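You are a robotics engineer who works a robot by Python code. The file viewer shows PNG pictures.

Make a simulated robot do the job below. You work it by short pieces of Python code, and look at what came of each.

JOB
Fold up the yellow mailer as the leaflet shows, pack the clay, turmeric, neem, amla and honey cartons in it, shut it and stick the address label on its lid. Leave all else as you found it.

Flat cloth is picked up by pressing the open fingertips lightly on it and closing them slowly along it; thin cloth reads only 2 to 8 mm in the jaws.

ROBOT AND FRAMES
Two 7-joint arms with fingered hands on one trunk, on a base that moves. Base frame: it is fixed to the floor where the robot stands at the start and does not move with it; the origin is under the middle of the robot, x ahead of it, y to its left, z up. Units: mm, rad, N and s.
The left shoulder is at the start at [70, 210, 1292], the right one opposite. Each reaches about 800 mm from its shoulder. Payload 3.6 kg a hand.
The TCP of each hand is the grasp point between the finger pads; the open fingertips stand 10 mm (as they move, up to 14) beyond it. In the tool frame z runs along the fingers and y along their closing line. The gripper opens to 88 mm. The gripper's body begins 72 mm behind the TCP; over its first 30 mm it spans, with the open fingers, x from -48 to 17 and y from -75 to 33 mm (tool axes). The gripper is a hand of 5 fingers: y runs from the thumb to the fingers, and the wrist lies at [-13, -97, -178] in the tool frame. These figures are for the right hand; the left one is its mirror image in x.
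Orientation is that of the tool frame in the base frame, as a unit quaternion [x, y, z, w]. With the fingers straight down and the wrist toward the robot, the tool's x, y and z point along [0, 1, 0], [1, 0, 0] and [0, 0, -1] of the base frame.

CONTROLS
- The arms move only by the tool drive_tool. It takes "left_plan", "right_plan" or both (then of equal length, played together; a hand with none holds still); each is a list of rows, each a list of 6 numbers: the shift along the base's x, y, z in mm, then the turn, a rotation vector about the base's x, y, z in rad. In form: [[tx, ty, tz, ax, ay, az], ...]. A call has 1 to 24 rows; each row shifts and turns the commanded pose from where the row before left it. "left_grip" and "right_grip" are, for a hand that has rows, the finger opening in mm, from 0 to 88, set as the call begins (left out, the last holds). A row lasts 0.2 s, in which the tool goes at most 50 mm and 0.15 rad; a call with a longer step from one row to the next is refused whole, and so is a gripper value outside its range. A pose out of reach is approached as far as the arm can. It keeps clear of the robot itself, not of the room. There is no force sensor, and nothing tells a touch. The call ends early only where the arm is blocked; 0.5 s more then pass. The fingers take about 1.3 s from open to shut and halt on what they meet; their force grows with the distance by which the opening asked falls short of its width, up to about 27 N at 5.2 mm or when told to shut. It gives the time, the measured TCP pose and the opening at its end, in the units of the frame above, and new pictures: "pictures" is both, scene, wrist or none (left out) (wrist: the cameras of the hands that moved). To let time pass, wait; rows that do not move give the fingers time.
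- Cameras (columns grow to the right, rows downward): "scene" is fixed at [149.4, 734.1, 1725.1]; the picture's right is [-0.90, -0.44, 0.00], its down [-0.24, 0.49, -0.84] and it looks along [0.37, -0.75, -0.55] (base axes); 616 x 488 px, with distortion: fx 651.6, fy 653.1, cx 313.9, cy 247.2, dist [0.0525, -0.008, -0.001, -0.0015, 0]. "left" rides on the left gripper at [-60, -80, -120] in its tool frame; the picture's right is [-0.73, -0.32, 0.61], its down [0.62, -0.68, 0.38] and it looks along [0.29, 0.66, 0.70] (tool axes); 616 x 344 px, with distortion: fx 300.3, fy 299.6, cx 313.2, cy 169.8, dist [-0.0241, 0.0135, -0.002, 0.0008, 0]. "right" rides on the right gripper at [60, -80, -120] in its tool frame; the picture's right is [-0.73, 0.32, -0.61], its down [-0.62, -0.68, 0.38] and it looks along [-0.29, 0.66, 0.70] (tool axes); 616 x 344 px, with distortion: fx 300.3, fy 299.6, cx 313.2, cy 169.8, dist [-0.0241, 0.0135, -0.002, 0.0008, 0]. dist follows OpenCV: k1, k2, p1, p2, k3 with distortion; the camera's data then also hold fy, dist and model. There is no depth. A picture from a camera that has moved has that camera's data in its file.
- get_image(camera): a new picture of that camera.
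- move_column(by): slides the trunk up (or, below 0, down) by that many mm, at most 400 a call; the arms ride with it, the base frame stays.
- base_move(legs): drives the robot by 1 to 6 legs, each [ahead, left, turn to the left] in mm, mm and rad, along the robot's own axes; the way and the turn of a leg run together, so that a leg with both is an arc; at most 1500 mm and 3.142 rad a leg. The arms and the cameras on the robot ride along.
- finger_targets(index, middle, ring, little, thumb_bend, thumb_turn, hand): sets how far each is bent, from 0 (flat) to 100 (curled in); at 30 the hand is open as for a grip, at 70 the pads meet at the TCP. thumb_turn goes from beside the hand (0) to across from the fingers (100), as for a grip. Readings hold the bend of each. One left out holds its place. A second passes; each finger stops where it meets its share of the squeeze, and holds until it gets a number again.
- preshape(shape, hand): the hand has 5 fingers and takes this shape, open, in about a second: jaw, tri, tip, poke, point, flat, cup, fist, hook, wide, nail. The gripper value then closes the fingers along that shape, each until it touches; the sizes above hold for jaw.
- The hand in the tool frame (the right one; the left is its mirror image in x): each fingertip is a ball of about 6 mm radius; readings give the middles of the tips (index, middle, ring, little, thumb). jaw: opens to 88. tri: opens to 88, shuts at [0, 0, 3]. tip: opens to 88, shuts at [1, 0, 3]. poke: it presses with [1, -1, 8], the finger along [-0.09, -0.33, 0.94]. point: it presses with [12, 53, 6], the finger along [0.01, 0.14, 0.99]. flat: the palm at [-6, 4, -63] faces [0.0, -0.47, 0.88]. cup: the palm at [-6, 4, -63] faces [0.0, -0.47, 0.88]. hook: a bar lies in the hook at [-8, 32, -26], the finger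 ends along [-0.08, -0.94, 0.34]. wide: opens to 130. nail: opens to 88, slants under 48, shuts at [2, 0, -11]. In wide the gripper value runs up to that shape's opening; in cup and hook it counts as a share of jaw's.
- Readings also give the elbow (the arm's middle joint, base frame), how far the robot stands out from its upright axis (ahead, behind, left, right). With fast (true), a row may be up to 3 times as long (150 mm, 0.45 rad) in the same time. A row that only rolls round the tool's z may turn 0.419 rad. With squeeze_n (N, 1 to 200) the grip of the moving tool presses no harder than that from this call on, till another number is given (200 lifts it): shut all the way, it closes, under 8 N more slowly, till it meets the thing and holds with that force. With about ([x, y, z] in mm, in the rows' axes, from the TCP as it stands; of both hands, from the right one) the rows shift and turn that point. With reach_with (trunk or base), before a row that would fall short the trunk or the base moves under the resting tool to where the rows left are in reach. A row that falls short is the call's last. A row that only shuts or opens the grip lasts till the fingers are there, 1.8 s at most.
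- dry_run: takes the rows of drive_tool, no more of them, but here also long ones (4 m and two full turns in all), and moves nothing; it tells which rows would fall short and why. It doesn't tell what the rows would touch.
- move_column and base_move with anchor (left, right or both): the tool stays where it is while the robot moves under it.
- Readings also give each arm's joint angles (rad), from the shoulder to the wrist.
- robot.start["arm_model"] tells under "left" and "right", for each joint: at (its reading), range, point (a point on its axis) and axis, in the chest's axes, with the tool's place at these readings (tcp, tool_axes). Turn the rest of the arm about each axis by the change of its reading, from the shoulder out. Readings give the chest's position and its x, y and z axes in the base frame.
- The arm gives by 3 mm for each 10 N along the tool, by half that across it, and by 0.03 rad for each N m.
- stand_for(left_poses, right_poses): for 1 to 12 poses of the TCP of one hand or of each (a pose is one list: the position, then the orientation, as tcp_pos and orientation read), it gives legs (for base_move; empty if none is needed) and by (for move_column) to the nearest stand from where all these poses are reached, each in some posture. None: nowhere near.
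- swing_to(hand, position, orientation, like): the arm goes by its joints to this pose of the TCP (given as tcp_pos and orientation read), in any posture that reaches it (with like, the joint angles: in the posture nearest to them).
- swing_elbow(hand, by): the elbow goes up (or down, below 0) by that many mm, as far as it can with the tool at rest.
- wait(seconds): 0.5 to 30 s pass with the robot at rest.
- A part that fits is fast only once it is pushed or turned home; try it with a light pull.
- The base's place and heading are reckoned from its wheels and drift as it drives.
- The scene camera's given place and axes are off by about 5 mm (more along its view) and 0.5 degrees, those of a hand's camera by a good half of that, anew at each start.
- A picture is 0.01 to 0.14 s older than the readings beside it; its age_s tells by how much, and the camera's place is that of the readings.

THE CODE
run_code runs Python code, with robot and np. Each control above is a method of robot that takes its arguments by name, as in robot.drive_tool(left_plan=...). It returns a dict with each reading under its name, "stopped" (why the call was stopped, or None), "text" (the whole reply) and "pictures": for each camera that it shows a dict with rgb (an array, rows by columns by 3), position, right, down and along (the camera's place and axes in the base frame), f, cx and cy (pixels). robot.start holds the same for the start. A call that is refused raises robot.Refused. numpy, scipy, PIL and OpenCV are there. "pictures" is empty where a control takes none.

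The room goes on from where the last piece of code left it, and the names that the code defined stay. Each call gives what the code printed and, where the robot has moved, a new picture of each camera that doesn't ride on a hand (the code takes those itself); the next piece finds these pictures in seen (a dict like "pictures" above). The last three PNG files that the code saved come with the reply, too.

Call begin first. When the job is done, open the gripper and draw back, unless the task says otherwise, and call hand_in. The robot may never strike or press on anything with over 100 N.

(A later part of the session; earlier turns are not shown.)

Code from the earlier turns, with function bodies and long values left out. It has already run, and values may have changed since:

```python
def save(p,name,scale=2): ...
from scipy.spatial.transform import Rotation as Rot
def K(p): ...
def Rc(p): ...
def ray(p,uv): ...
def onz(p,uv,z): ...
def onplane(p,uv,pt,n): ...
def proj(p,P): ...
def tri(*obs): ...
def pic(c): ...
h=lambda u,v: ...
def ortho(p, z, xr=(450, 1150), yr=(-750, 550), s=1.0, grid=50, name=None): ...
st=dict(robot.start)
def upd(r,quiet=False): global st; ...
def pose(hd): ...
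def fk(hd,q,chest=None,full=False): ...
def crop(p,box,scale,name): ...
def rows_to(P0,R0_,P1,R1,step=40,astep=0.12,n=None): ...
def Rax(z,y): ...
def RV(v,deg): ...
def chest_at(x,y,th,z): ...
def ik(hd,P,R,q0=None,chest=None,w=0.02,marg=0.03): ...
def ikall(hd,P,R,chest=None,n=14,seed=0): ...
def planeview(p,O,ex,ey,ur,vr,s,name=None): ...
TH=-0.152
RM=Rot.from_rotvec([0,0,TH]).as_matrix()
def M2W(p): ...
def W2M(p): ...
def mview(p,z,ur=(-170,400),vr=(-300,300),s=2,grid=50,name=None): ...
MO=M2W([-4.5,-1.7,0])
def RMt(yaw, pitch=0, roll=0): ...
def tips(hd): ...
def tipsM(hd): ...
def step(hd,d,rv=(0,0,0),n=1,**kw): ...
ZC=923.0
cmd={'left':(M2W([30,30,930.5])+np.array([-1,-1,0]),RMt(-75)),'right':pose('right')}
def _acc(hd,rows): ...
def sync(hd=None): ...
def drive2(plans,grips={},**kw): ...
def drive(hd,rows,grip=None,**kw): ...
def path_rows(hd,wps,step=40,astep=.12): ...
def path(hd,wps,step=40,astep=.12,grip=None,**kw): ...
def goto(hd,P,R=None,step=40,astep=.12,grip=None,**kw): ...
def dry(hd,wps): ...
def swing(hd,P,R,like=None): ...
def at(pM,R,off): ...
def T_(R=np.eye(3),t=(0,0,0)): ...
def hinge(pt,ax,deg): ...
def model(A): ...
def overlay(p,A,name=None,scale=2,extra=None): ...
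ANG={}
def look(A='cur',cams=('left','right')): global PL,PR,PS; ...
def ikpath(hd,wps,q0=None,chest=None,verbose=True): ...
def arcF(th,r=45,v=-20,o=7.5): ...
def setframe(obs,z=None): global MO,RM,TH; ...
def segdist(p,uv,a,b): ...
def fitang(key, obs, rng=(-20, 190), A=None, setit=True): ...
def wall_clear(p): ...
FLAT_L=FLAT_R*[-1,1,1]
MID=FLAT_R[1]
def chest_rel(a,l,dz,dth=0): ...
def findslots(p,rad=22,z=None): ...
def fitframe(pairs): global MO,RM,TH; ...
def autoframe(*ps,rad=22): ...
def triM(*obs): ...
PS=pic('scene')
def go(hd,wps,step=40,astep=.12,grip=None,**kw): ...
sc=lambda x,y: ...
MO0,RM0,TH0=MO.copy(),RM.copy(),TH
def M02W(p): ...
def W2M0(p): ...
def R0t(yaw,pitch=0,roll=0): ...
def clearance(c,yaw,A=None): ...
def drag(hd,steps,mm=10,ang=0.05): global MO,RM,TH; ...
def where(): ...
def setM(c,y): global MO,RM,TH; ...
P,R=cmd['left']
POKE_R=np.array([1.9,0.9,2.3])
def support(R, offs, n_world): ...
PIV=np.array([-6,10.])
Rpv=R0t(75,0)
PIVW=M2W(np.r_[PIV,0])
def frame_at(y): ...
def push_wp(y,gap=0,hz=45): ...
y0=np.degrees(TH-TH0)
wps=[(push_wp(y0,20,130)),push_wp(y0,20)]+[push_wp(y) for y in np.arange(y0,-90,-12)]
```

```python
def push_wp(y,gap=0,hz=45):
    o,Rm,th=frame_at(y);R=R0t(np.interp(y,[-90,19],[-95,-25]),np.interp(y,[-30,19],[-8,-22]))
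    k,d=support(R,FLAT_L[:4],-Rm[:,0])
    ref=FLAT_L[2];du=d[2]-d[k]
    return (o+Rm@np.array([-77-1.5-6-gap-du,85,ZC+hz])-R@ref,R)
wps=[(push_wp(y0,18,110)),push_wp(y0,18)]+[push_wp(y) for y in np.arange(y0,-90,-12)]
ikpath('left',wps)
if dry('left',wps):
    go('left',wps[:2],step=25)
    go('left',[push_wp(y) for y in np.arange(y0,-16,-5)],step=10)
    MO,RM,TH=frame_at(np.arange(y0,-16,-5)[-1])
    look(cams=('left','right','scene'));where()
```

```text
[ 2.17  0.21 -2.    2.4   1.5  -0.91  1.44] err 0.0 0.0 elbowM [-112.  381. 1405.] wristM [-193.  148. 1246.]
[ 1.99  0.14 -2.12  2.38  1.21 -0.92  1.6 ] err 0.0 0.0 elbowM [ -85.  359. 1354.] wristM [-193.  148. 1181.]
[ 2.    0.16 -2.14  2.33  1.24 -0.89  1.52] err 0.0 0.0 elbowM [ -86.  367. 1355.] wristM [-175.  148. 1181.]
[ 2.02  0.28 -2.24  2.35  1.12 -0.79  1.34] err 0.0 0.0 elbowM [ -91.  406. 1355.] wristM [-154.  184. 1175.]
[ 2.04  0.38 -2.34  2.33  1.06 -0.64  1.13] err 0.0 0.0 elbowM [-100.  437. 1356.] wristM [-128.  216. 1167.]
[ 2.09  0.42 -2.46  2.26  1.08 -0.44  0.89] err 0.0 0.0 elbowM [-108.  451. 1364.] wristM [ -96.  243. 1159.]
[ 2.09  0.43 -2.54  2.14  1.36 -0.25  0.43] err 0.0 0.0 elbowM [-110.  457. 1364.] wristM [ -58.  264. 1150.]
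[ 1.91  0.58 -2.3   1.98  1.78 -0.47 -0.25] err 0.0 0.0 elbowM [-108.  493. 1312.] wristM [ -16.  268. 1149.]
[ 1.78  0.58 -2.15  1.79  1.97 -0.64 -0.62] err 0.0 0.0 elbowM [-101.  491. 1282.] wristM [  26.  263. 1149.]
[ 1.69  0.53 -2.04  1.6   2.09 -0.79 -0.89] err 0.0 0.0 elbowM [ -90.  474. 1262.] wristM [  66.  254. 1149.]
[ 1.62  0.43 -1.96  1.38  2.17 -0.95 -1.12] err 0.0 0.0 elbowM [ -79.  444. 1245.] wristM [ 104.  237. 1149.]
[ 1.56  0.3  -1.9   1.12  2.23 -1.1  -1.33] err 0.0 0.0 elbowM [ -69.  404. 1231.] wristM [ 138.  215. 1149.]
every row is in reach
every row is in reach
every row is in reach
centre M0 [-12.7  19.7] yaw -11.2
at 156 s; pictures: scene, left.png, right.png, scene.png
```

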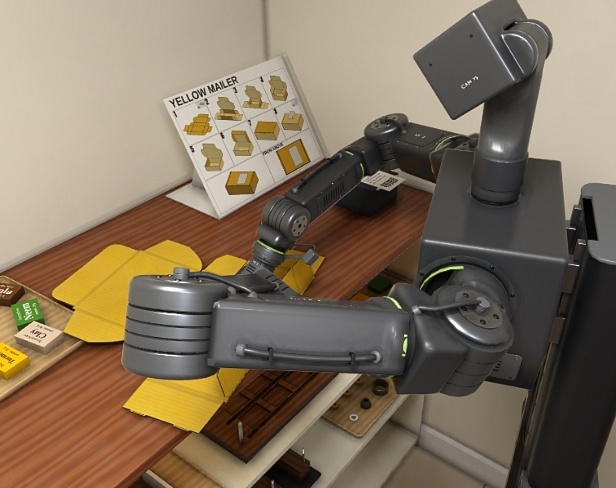

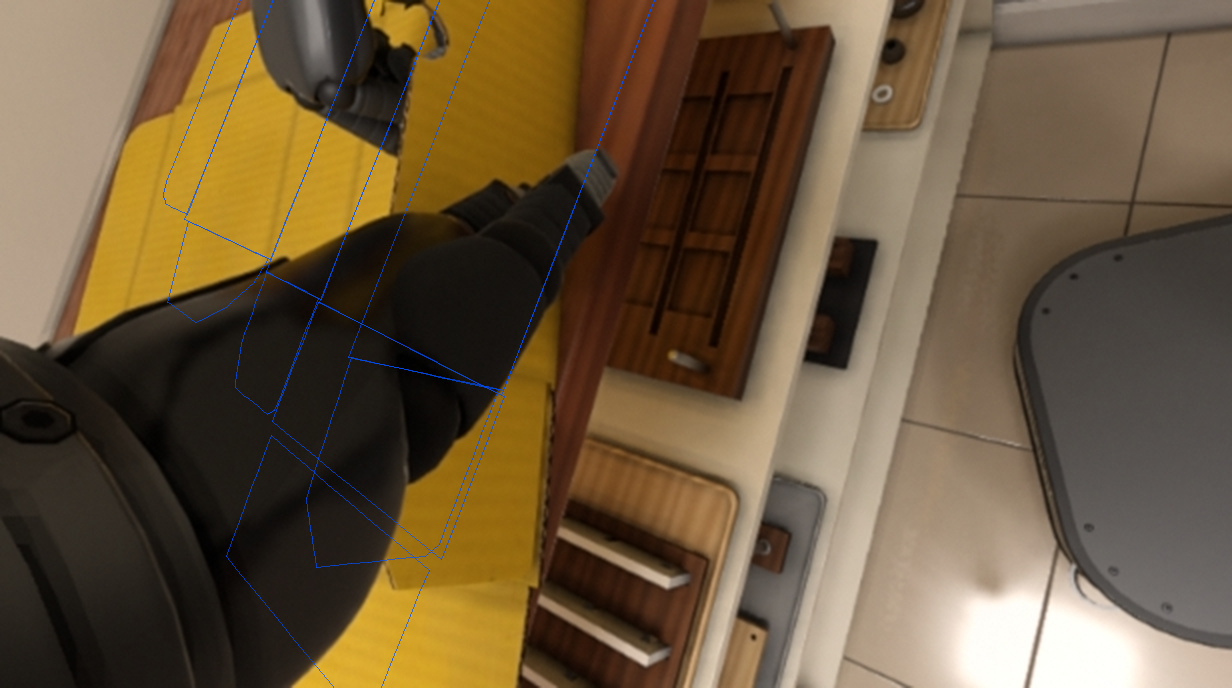

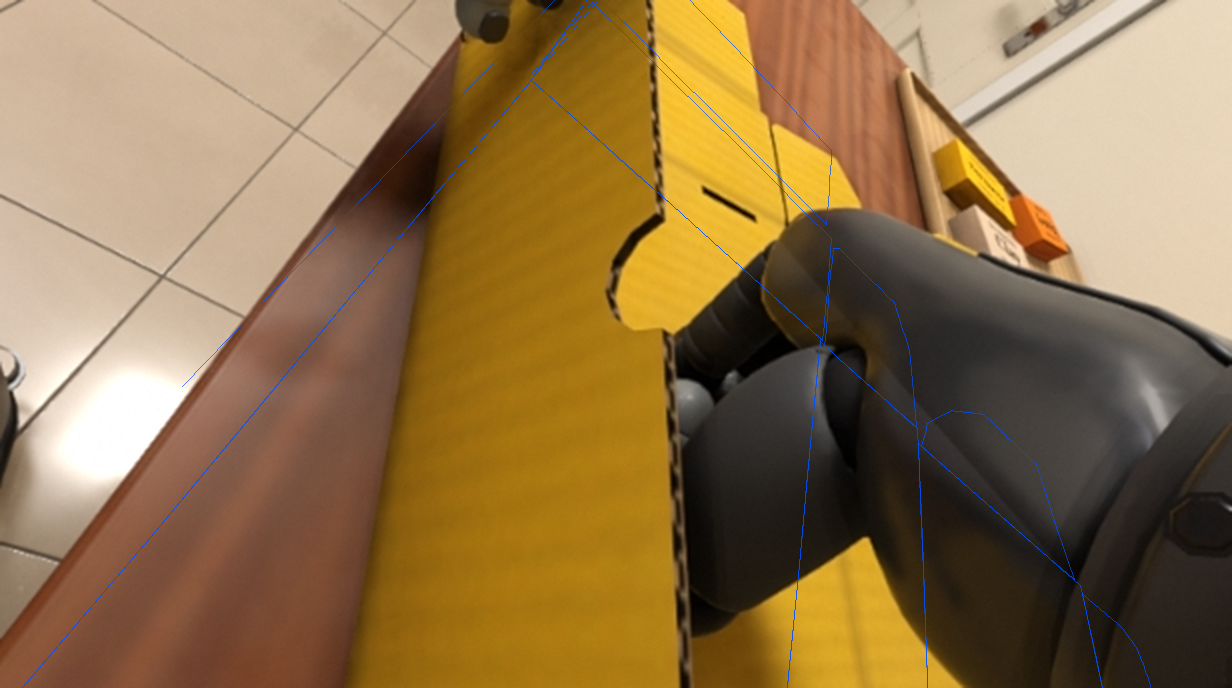

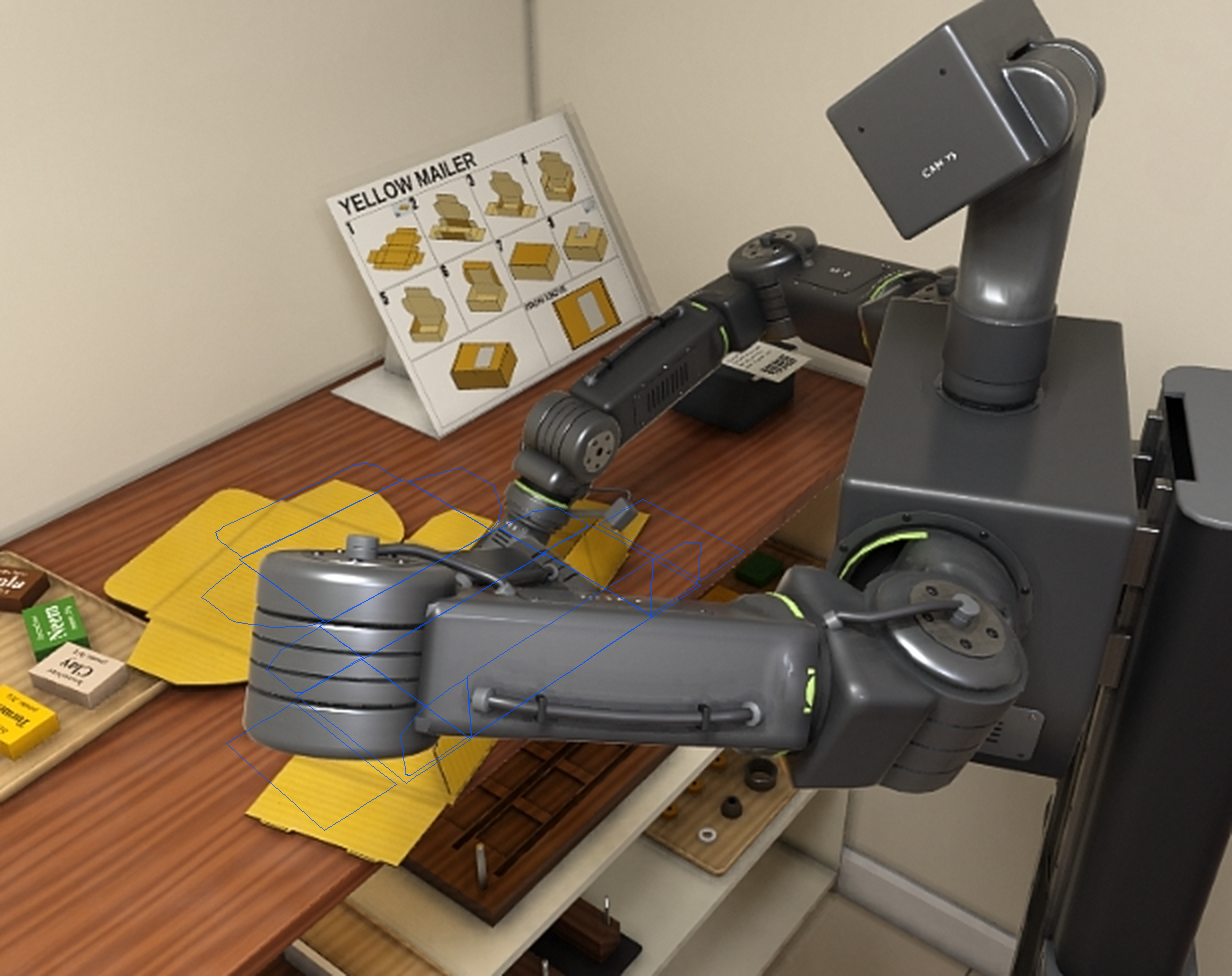

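```python
P,R=cmd['left'];go('left',[(P+RM0@[-20,10,0],R),(P+RM0@[-15,20,80],R),(M02W([0,230,1130]),R0t(-30,0))],step=25)
P,R=cmd['right'];go('right',[(P+[0,0,120],R),(M02W([-10,-230,1130]),R0t(25,0))],step=25)
upd(robot.preshape(shape='jaw',hand='right'));upd(robot.preshape(shape='fist',hand='left'))
setM((15,35),8)
look(cams=('left','right','scene'))
autoframe(PL,PR,rad=20);where()
for p,n in((PL,'left'),(PR,'right'),(PS,'scene')):overlay(p,ANG,n+'.png')
```

```text
every row is in reach
every row is in reach
6 pts shift (old M) [-4.7  9.9  0. ] turn deg 1.58 res [0.6 0.1 2.3 0.6 2.3 1.4]
centre M0 [ 8.9 44.1] yaw 9.6
at 165 s; pictures: scene, left.png, right.png, scene.png
```

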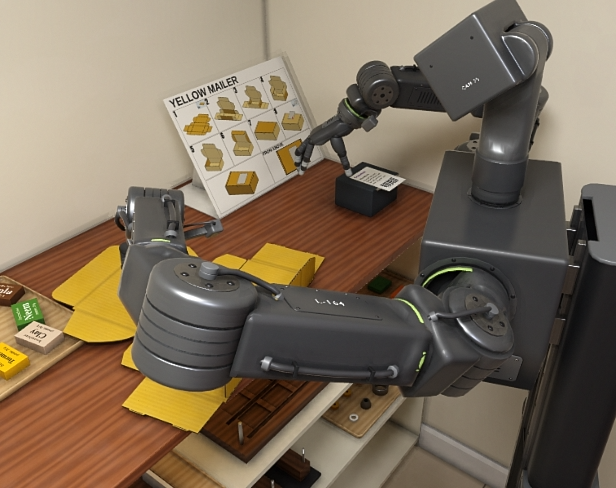

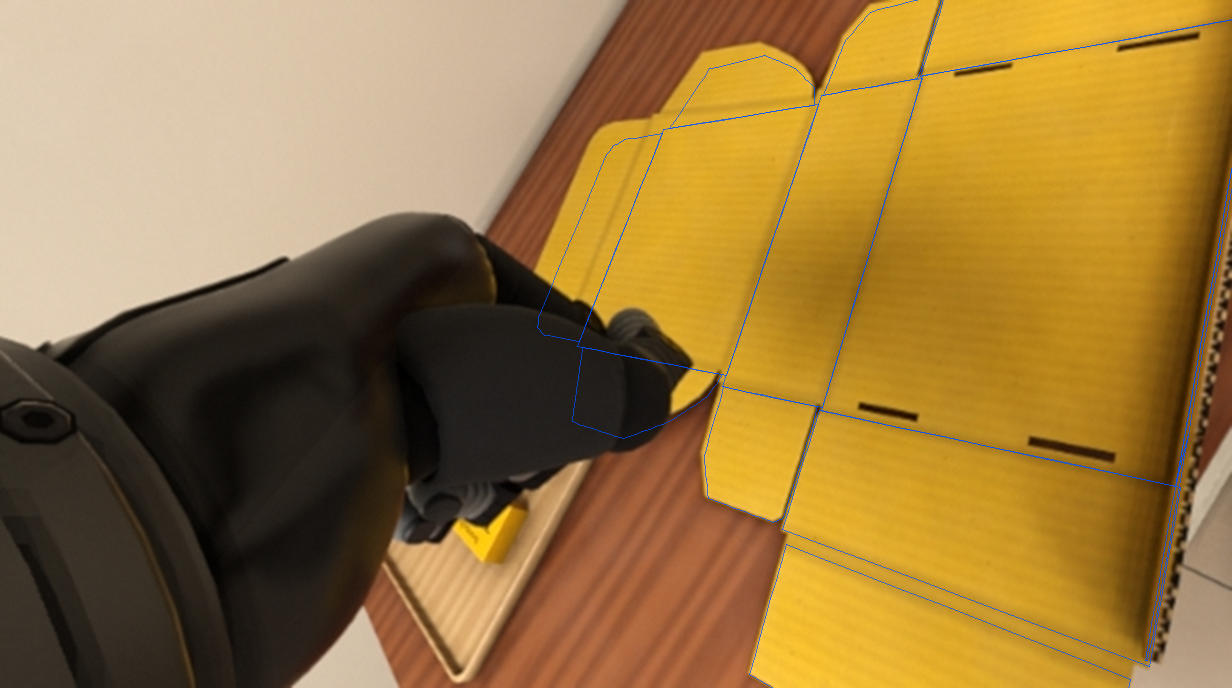

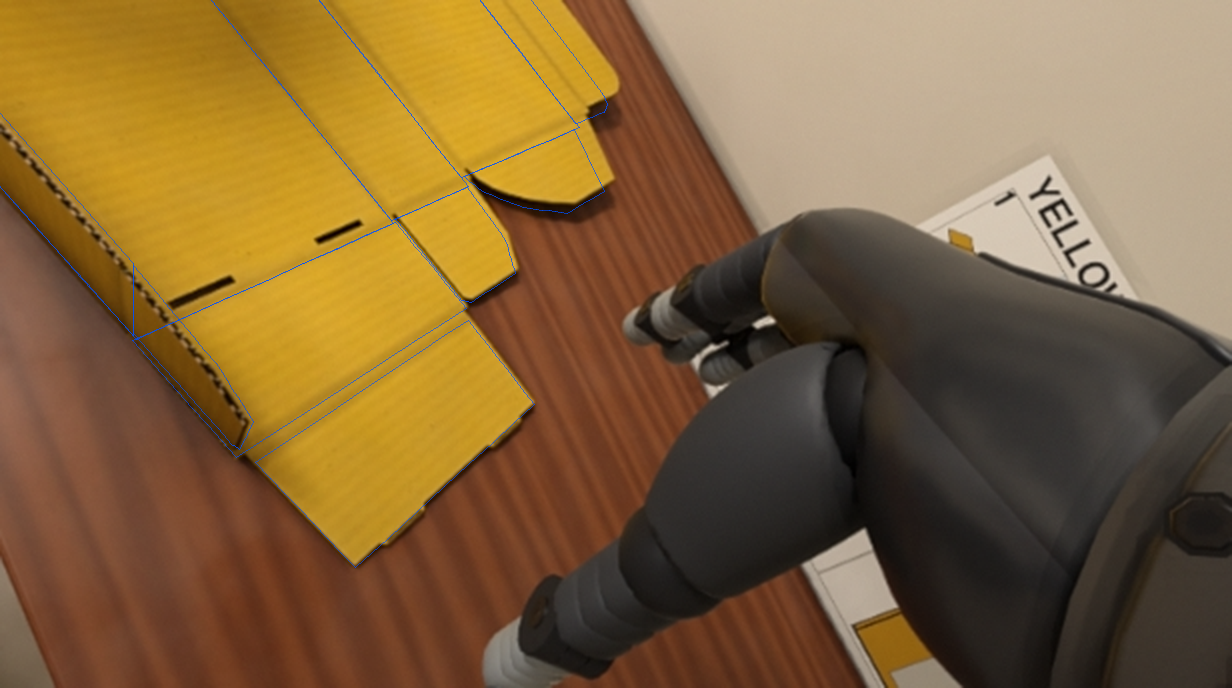

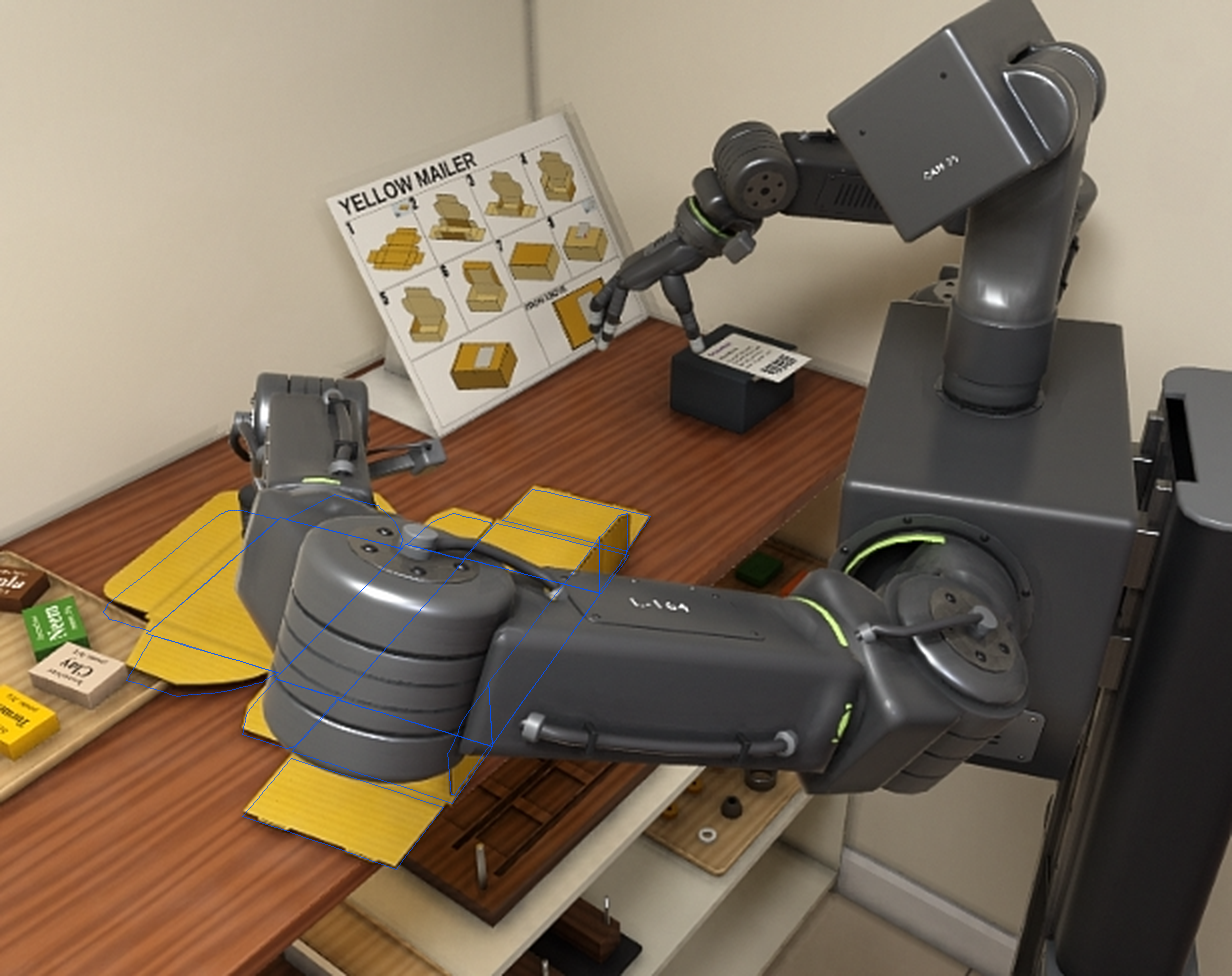

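```python
def chestM0(u,v,head_deg,z):
    c=M02W([u,v,0]);return chest_at(c[0],c[1],TH0+np.radians(head_deg),z)
print(W2M0(st['chest position']),np.degrees(st['robot x, y, heading'][2]-TH0))
def pinch_wp(c,y,v,pitch,rel=0,hz=53):
    Rm=Rot.from_rotvec([0,0,TH0+np.radians(y)]).as_matrix()
    return (M02W(np.r_[c,0])+Rm@np.array([-78,v,ZC+hz]),R0t(y+rel,pitch))
traj=[((9,44),9.6),((-10,20),5),((-18,15),-15),((-20,20),-35),((-20,20),-55),((-20,15),-75),((-20,15),-90)]
for ch in[chestM0(-550,0,-3,1293)]:
  for v in(-50,):
    print('v',v)
    ikpath('right',[pinch_wp(c,y,v,np.interp(y,[-60,10],[-15,0])) for c,y in traj],[1.3,.8,-1.8,2,.5,-1,1.2],ch)
    print('reversed')
    ikpath('right',[pinch_wp(c,y,v+80,-5,180) for c,y in traj[::-1]],[1.3,.8,-1.8,1.6,1.5,-.8,-.3],ch)
```

```text
[-477.023   11.88  1240.5  ] 16.89151869542384
v -50
[ 1.29  0.43 -1.7   1.87  0.6  -1.26  1.42] err 0.0 0.0 elbowM [-288. -327. 1209.] wristM [-175.  -63. 1154.]
[ 1.27  0.48 -1.7   1.97  0.59 -1.35  1.51] err 0.0 0.0 elbowM [-298. -340. 1206.] wristM [-199.  -69. 1156.]
[ 1.59  0.22 -2.02  1.91  0.9  -1.38  2.09] err 0.0 0.0 elbowM [-249. -276. 1286.] wristM [-201.  -16. 1162.]
[ 1.67  0.01 -2.08  1.73  1.22 -1.38  2.38] err 0.0 0.0 elbowM [-233. -212. 1310.] wristM [-179.   37. 1168.]
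[ 1.68 -0.12 -2.08  1.51  1.48 -1.38  2.56] err 0.0 0.0 elbowM [-230. -172. 1311.] wristM [-145.   71. 1172.]
[ 1.69 -0.26 -2.15  1.25  1.73 -1.38  2.71] err 0.0 0.0 elbowM [-233. -130. 1312.] wristM [-108.   95. 1173.]
[ 1.69 -0.37 -2.24  1.03  1.94 -1.38  2.79] err 2.1 0.018 elbowM [-238.  -99. 1308.] wristM [ -77.  106. 1174.]
reversed
[ 1.3  -0.08 -1.53  0.75  1.79 -1.04 -0.93] err 0.0 0.0 elbowM [-241. -179. 1214.] wristM [   8.  -34. 1162.]
[ 1.29 -0.12 -1.51  0.71  1.84 -1.17 -1.19] err 0.0 0.0 elbowM [-241. -166. 1212.] wristM [   9.  -23. 1162.]
[ 1.29 -0.18 -1.5   0.66  1.87 -1.35 -1.49] err 0.0 0.0 elbowM [-241. -150. 1212.] wristM [   7.   -3. 1162.]
[ 1.42 -0.19 -1.86  0.71  2.24 -1.38 -1.81] err 0.0 0.0 elbowM [-235. -147. 1240.] wristM [  -1.    9. 1162.]
[ 1.6  -0.25 -2.28  0.81  2.64 -1.38 -2.19] err 0.0 0.0 elbowM [-232. -137. 1282.] wristM [ -11.   13. 1162.]
[ 1.72 -0.33 -2.54  0.9   2.81 -1.38 -2.56] err 2.5 0.023 elbowM [-235. -117. 1312.] wristM [ -23.   19. 1163.]
[ 1.7  -0.37 -2.54  0.84  2.78 -1.38 -2.62] err 9.0 0.082 elbowM [-236. -106. 1306.] wristM [ -20.   33. 1167.]
at 165 s; pictures: none, as the robot has not moved
```

```python
triM((PR,(614,179)),(PL,(702,51)))
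triM((PR,(574,205)),(PL,(758,42)))
triM((PR,(589,108)),(PL,(654,116)))
triM((PR,(511,243)),(PL,(868,10)))
triM((PR,(466,170)),(PL,(816,103)))
for ch in[chestM0(-430,10,17,1200),chestM0(-440,0,25,1200)]:
    print()
    wps=[at([235,-190,931],RMt(62,6),MID),at([235,-140,931],RMt(65,6),MID),at([215,-80,945],RMt(72,6),MID),at([160,-70,1000],RMt(85,5),MID),at([100,-70,1030],RMt(95,0),MID),at([20,-60,1010],RMt(100,0),MID)]
    ikpath('right',wps,[1.2,.8,-1.6,1.2,1.5,-.8,-.3],ch)
    ikpath('left',[at([10,0,929],RMt(-20,-22),FLAT_L[1]),at([10,0,929],RMt(-40,-22),FLAT_L[1]),(M2W([0,-20,931]),RMt(-80))],None,ch)
```

```text
[ 266.4 -168.5   20.8] [0.1, 0.1]
[ 213.1 -169.2   14. ] [0.6, 0.6]
[ 294.2 -104.9   23.1] [2.0, 2.0]
[ 124.5 -170.9   18.8] [3.4, 3.4]
[ 149.5 -106.6    4.6] [2.1, 2.1]

[ 1.08  1.01 -1.19  1.05  2.07 -1.04 -1.2 ] err 0.0 0.0 elbowM [-145. -379. 1124.] wristM [ 143. -370. 1073.]
[ 1.1   0.95 -1.21  1.1   2.02 -1.01 -1.13] err 0.0 0.0 elbowM [-133. -367. 1121.] wristM [ 153. -324. 1073.]
[ 1.14  0.91 -1.24  1.2   1.99 -1.03 -1.09] err 0.0 0.0 elbowM [-122. -357. 1123.] wristM [ 156. -273. 1087.]
[ 1.23  0.97 -1.22  1.33  2.03 -1.24 -1.14] err 0.0 0.0 elbowM [-128. -370. 1145.] wristM [ 146. -269. 1145.]
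[ 1.3   1.05 -1.22  1.52  2.01 -1.38 -1.12] err 0.0 0.0 elbowM [-141. -386. 1164.] wristM [ 120. -255. 1192.]
[ 1.22  1.21 -1.24  1.83  2.02 -1.28 -1.09] err 0.0 0.0 elbowM [-180. -416. 1164.] wristM [  56. -243. 1172.]
[ 1.95  0.06 -2.08  1.98  1.47 -0.95  1.45] err 0.0 0.0 elbowM [-110.  291. 1301.] wristM [ -94.   42. 1149.]
[ 1.93  0.18 -2.09  1.98  1.5  -0.87  0.98] err 0.0 0.0 elbowM [-113.  325. 1294.] wristM [ -73.   75. 1149.]
[ 1.6   0.22 -1.9   1.67  1.65 -0.61 -0.13] err 0.0 0.0 elbowM [-101.  338. 1200.] wristM [  -4.   78. 1109.]

[ 1.02  1.21 -1.21  1.13  2.19 -0.97 -1.22] err 0.0 0.0 elbowM [-141. -387. 1140.] wristM [ 143. -370. 1073.]
[ 1.05  1.15 -1.24  1.19  2.13 -0.94 -1.15] err 0.0 0.0 elbowM [-128. -375. 1136.] wristM [ 153. -324. 1073.]
[ 1.1   1.11 -1.26  1.29  2.07 -0.97 -1.09] err 0.0 0.0 elbowM [-117. -365. 1137.] wristM [ 156. -273. 1087.]
[ 1.19  1.18 -1.23  1.41  2.09 -1.18 -1.15] err 0.0 0.0 elbowM [-125. -378. 1157.] wristM [ 146. -269. 1145.]
[ 1.27  1.25 -1.21  1.59  2.05 -1.34 -1.12] err 0.0 0.0 elbowM [-139. -392. 1174.] wristM [ 120. -255. 1192.]
[ 1.2   1.41 -1.25  1.89  2.07 -1.22 -1.11] err 0.0 0.0 elbowM [-178. -419. 1182.] wristM [  56. -243. 1172.]
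[ 1.95 -0.07 -2.07  1.83  1.56 -0.89  1.28] err 0.0 0.0 elbowM [-152.  284. 1301.] wristM [ -94.   42. 1149.]
[ 1.91  0.04 -2.06  1.82  1.61 -0.85  0.79] err 0.0 0.0 elbowM [-154.  319. 1289.] wristM [ -73.   75. 1149.]
[ 1.52  0.06 -1.81  1.49  1.76 -0.71 -0.35] err 0.0 0.0 elbowM [-143.  326. 1179.] wristM [  -4.   78. 1109.]
at 165 s; pictures: none, as the robot has not moved
```

```python
upd(robot.preshape(shape='flat',hand='right'));upd(robot.preshape(shape='flat',hand='left'))
upd(robot.base_move(legs=[[31,-9,0]]));upd(robot.move_column(by=-30));sync()
print(W2M0(st['chest position']),st['robot x, y, heading'],wall_clear(st['right_elbow']))
look(cams=('left','right'));autoframe(PL,PR,rad=14);where()
Rh=RMt(-30,-22);LM=FLAT_L[1]
go('left',[at([15,40,1080],Rh,LM),at([15,-10,1030],Rh,LM),at([15,-10,940],Rh,LM)],step=25)
print(tipsM('left')-[0,0,ZC])
for z in(930,927,924,921):
    goto('left',*at([15,-10,z],Rh,LM),step=5);print(z,(pose('left')[0]-cmd['left'][0]).round(1),(tipsM('left')[:,2]-ZC).round(1))
look(cams=('left','right','scene'))
```

```text
[-445.02    11.818 1211.9  ] [242.6, -57.7, 0.185] 153.598
6 pts shift (old M) [-5.3 -1.4  0. ] turn deg -1.33 res [ 0.5  1.8  5.7  8.8 20.4  6.7]
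centre M0 [ 4.  41.9] yaw 8.2
every row is in reach
[[  1.549 -23.957  23.749]
 [ 16.253  -9.579  17.204]
 [ 20.594   7.655  24.141]
 [ 17.18   31.669  39.697]
 [-30.62  -33.236  55.133]]
930 [-0.2  0.3 -0.2] [13.4  7.9 13.9 29.4 44.7]
927 [ 0.5  0.5 -0.3] [10.7  5.2 11.1 26.6 41.9]
924 [0.5 0.4 1.4] [ 9.6  4.3 10.1 25.6 40.7]
921 [-0.3  1.1  2.2] [ 8.6  4.   9.1 24.4 39.4]
at 175 s; pictures: scene, left.png, right.png, scene.png
```

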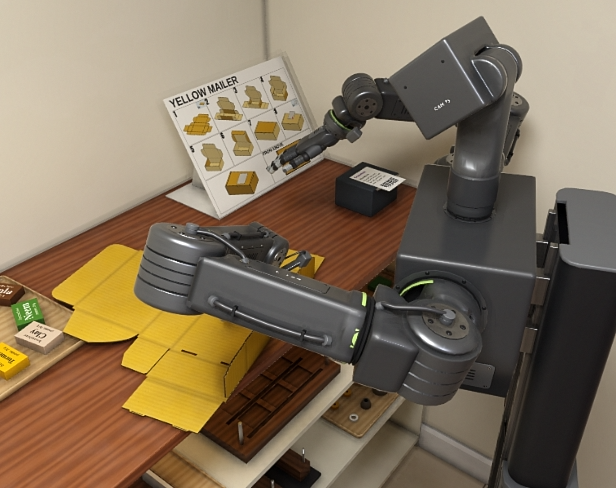

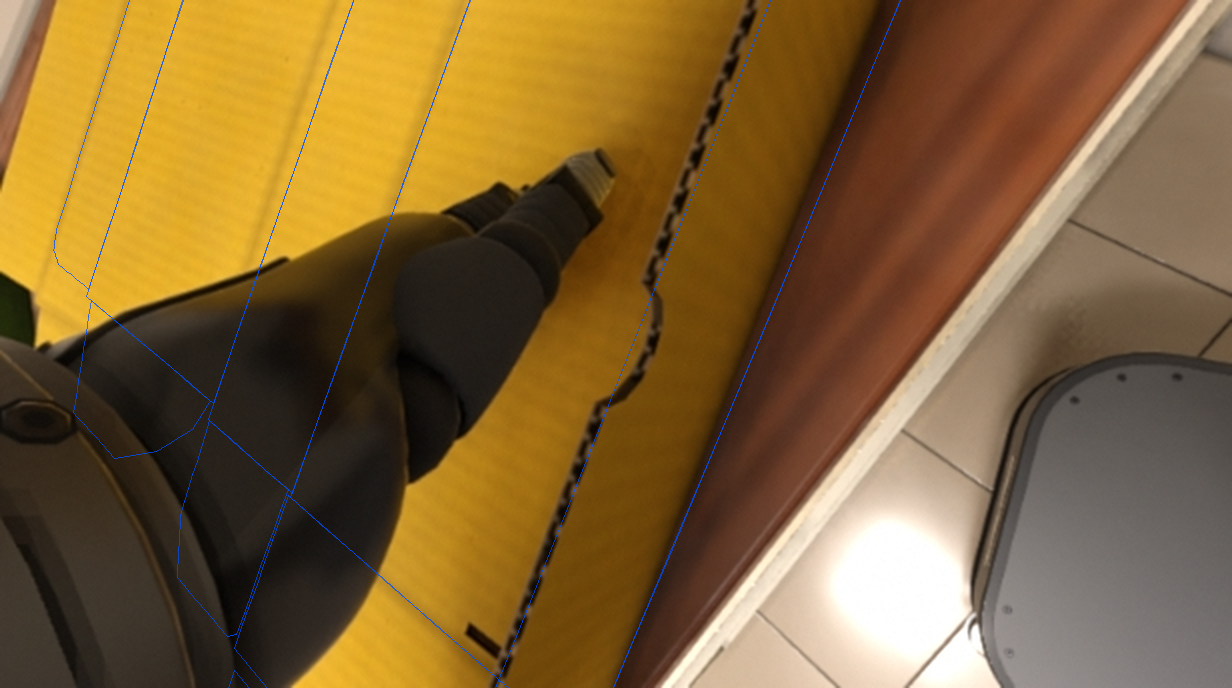

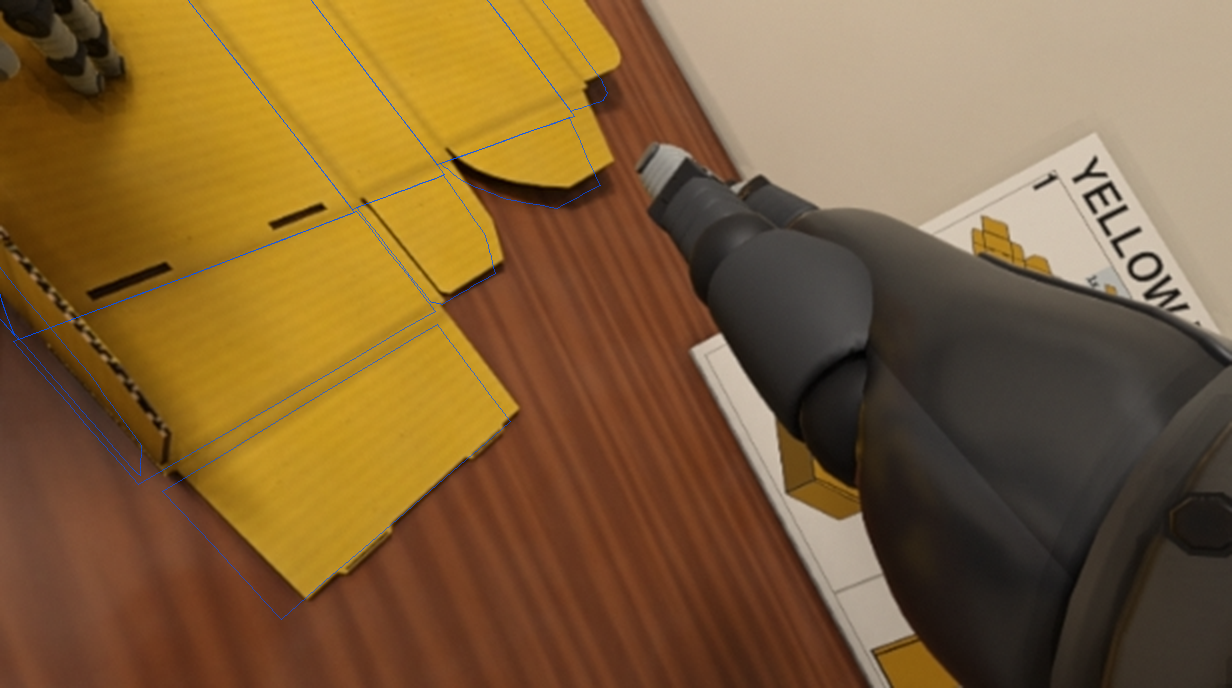

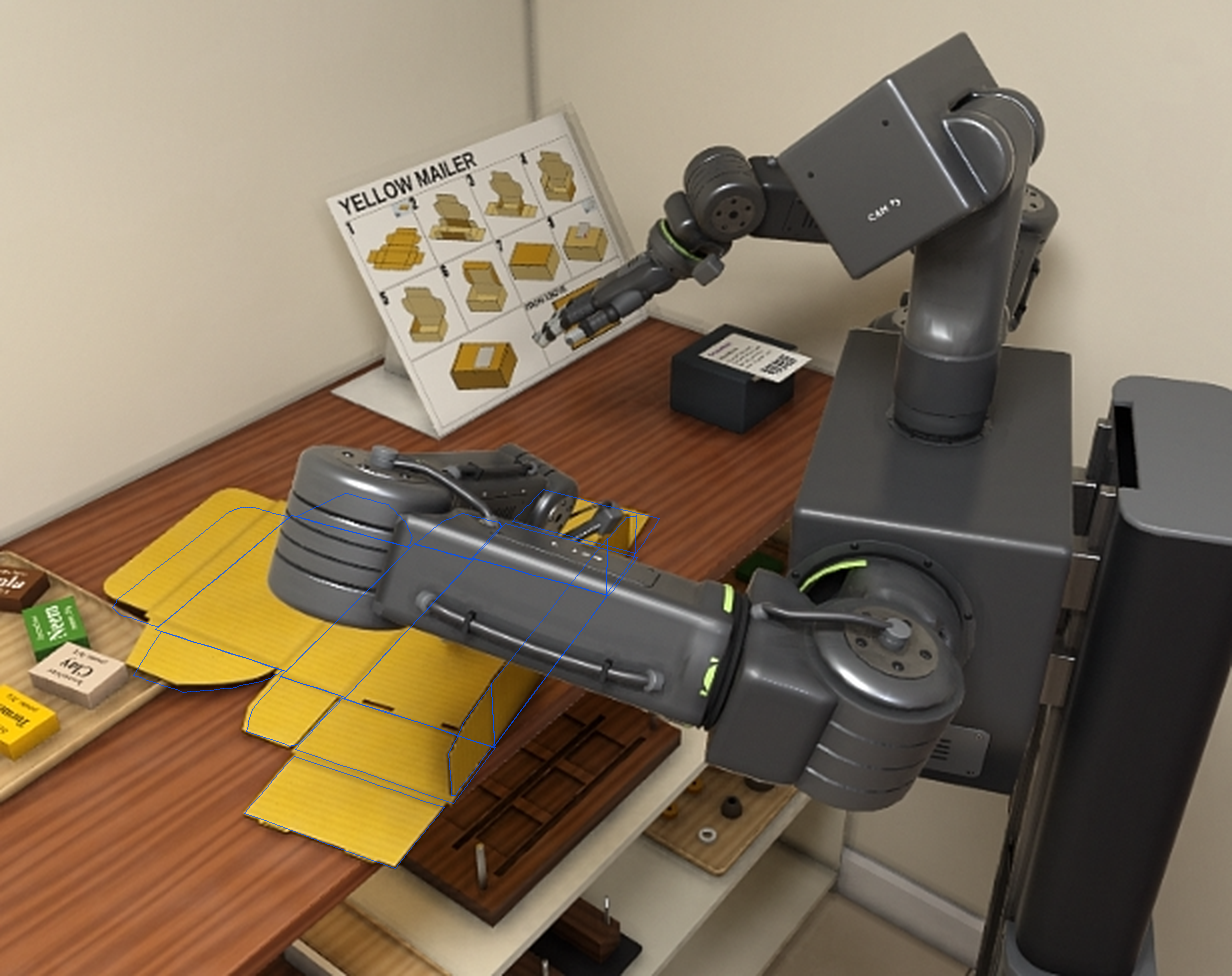

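```python
def autoframe(*ps,rad=16):
    prs=sum([findslots(p,rad) for p in ps],[])
    while len(prs)>2:
        W=np.array([w for w,m in prs]);Mm=np.array([m for w,m in prs],float)
        a=Mm-Mm.mean(0);b=W-W.mean(0);th=np.arctan2((a[:,0]*b[:,1]-a[:,1]*b[:,0]).sum(),(a*b).sum())
        R=Rot.from_rotvec([0,0,th]).as_matrix()[:2,:2];e=np.linalg.norm(a@R.T-b,axis=1)
        if e.max()<3.5:break
        prs.pop(int(e.argmax()))
    fitframe(prs)
setM((8.9,44.1),9.6);autoframe(PR,PS,rad=10);where()
goto('left',*at([10,-13,918],Rh,LM),step=5);print((pose('left')[0]-cmd['left'][0]).round(1),(tipsM('left')-[0,0,ZC]).round(1))
Rr=RMt(68,8)
go('right',[at([180,-200,1030],RMt(50,5),MID),at([236,-195,950],Rr,MID),at([238,-190,930],Rr,MID)],step=25)
print(tipsM('right')-[0,0,ZC])
go('right',[at([240,-150,930],Rr,MID)],step=8)
print(tipsM('right')-[0,0,ZC])
ANG.update(B=4,L=4)
look(cams=('left','right','scene'))
```

```text
2 pts shift (old M) [-1.2 -0.2  0. ] turn deg 0.02 res [0.2 0.2]
centre M0 [ 7.8 43.7] yaw 9.6
left off cmd by (M) [1.9 0.3 3.8] 0.032
[1.8 0.4 3.8] [[ -2.2 -25.6   8. ]
 [ 15.1 -11.7   3.6]
 [ 17.4   5.7   8.5]
 [ 14.   30.   23.6]
 [-35.5 -33.8  38.5]]
every row is in reach
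[[ 219.438 -192.202   10.03 ]
 [ 239.791 -192.361    5.963]
 [ 253.695 -205.392    9.16 ]
 [ 263.798 -229.573   16.96 ]
 [ 183.402 -215.883   24.28 ]]
every row is in reach
[[ 220.111 -153.617    9.057]
 [ 241.643 -153.002    6.063]
 [ 255.546 -166.034    9.26 ]
 [ 265.65  -190.214   17.06 ]
 [ 185.254 -176.525   24.38 ]]
at 181 s; pictures: scene, left.png, right.png, scene.png
```

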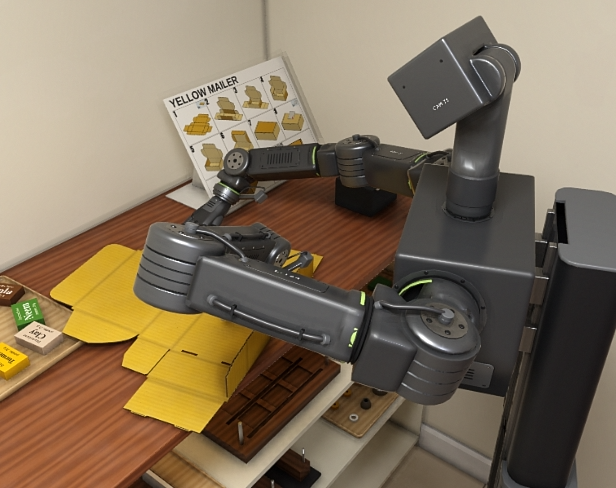

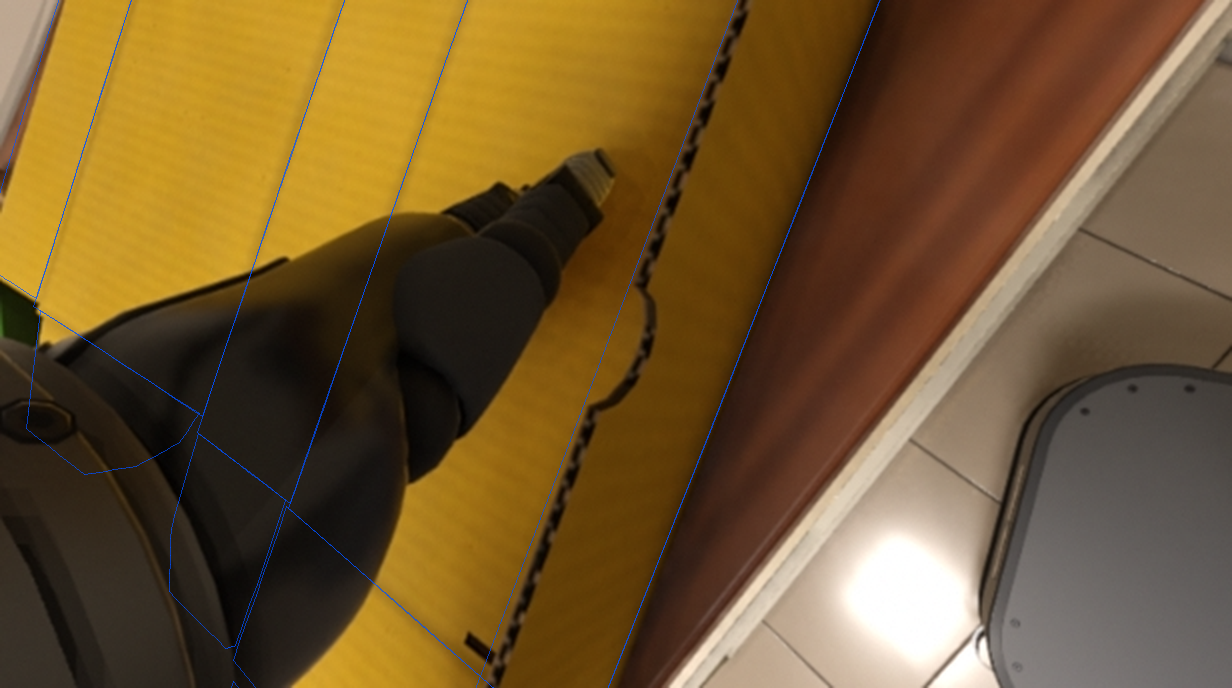

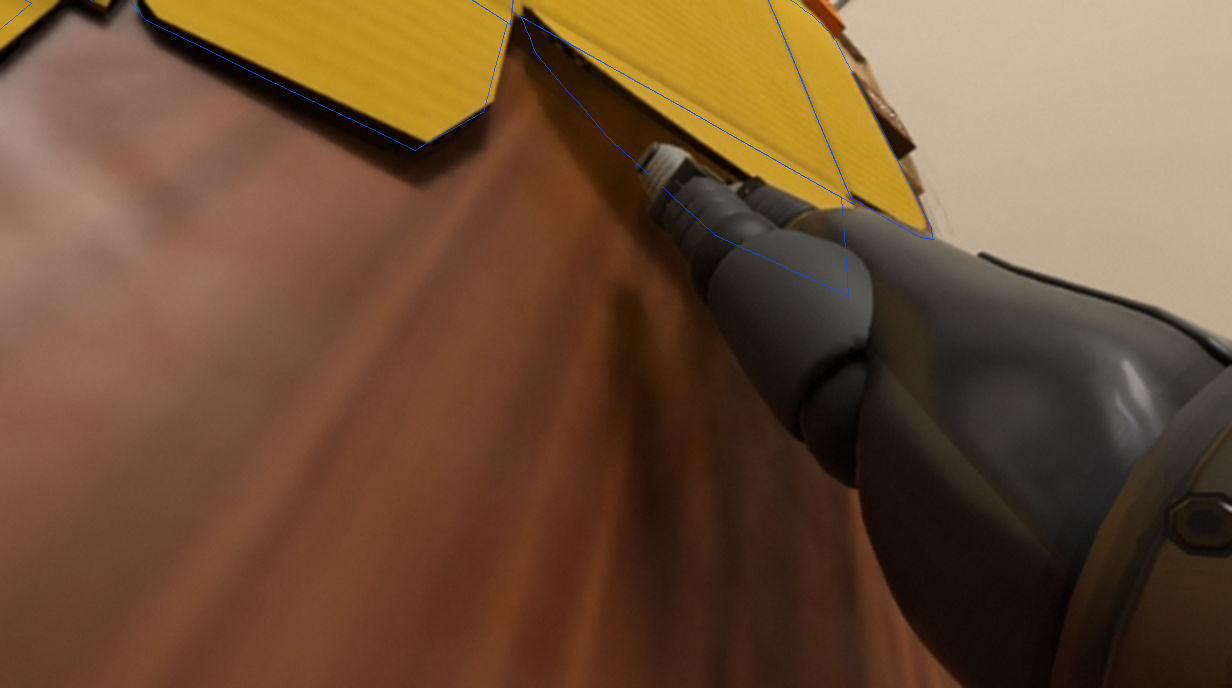

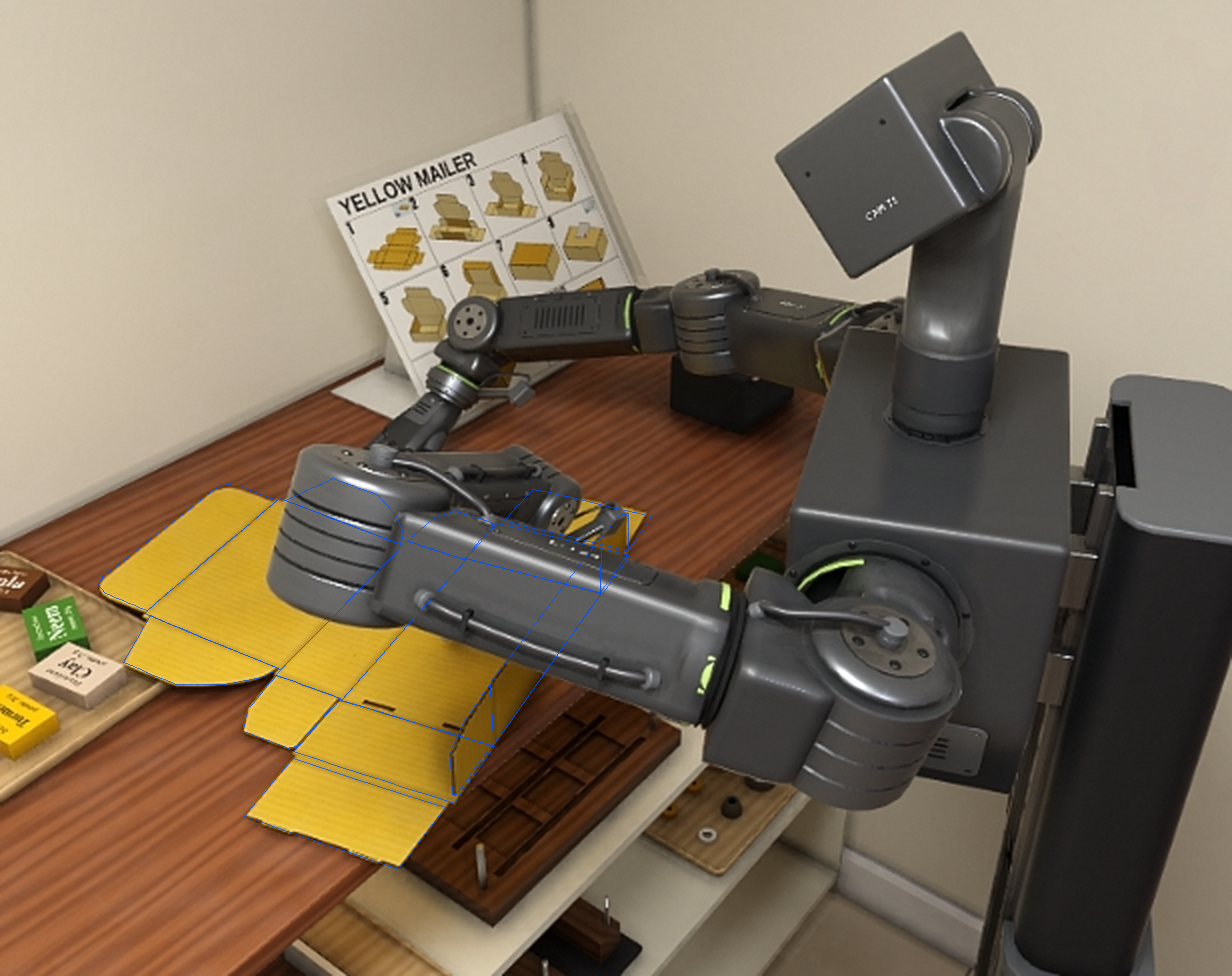

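```python
Rr=RMt(75,8)
go('right',[at([236,-120,931],RMt(72,8),MID),at([228,-85,933],Rr,MID)],step=8)
look(cams=('right',));overlay(PR,ANG,'a.png')
go('right',[at([220,-70,960],Rr,MID),at([205,-60,995],RMt(80,6),MID)],step=10)
print(tipsM('right')-[0,0,ZC],(pose('left')[0]-cmd['left'][0]).round(1))
ANG.update(B=35,L=15)
look(cams=('right','scene'))
```

```text
every row is in reach
every row is in reach
[[186.383 -64.852  74.967]
 [207.266 -59.023  70.946]
 [223.799 -70.94   74.199]
 [238.727 -92.208  82.711]
 [157.283 -95.131  90.634]] [4.2 0.1 4.5]
at 186 s; pictures: scene, a.png, right.png, scene.png
```

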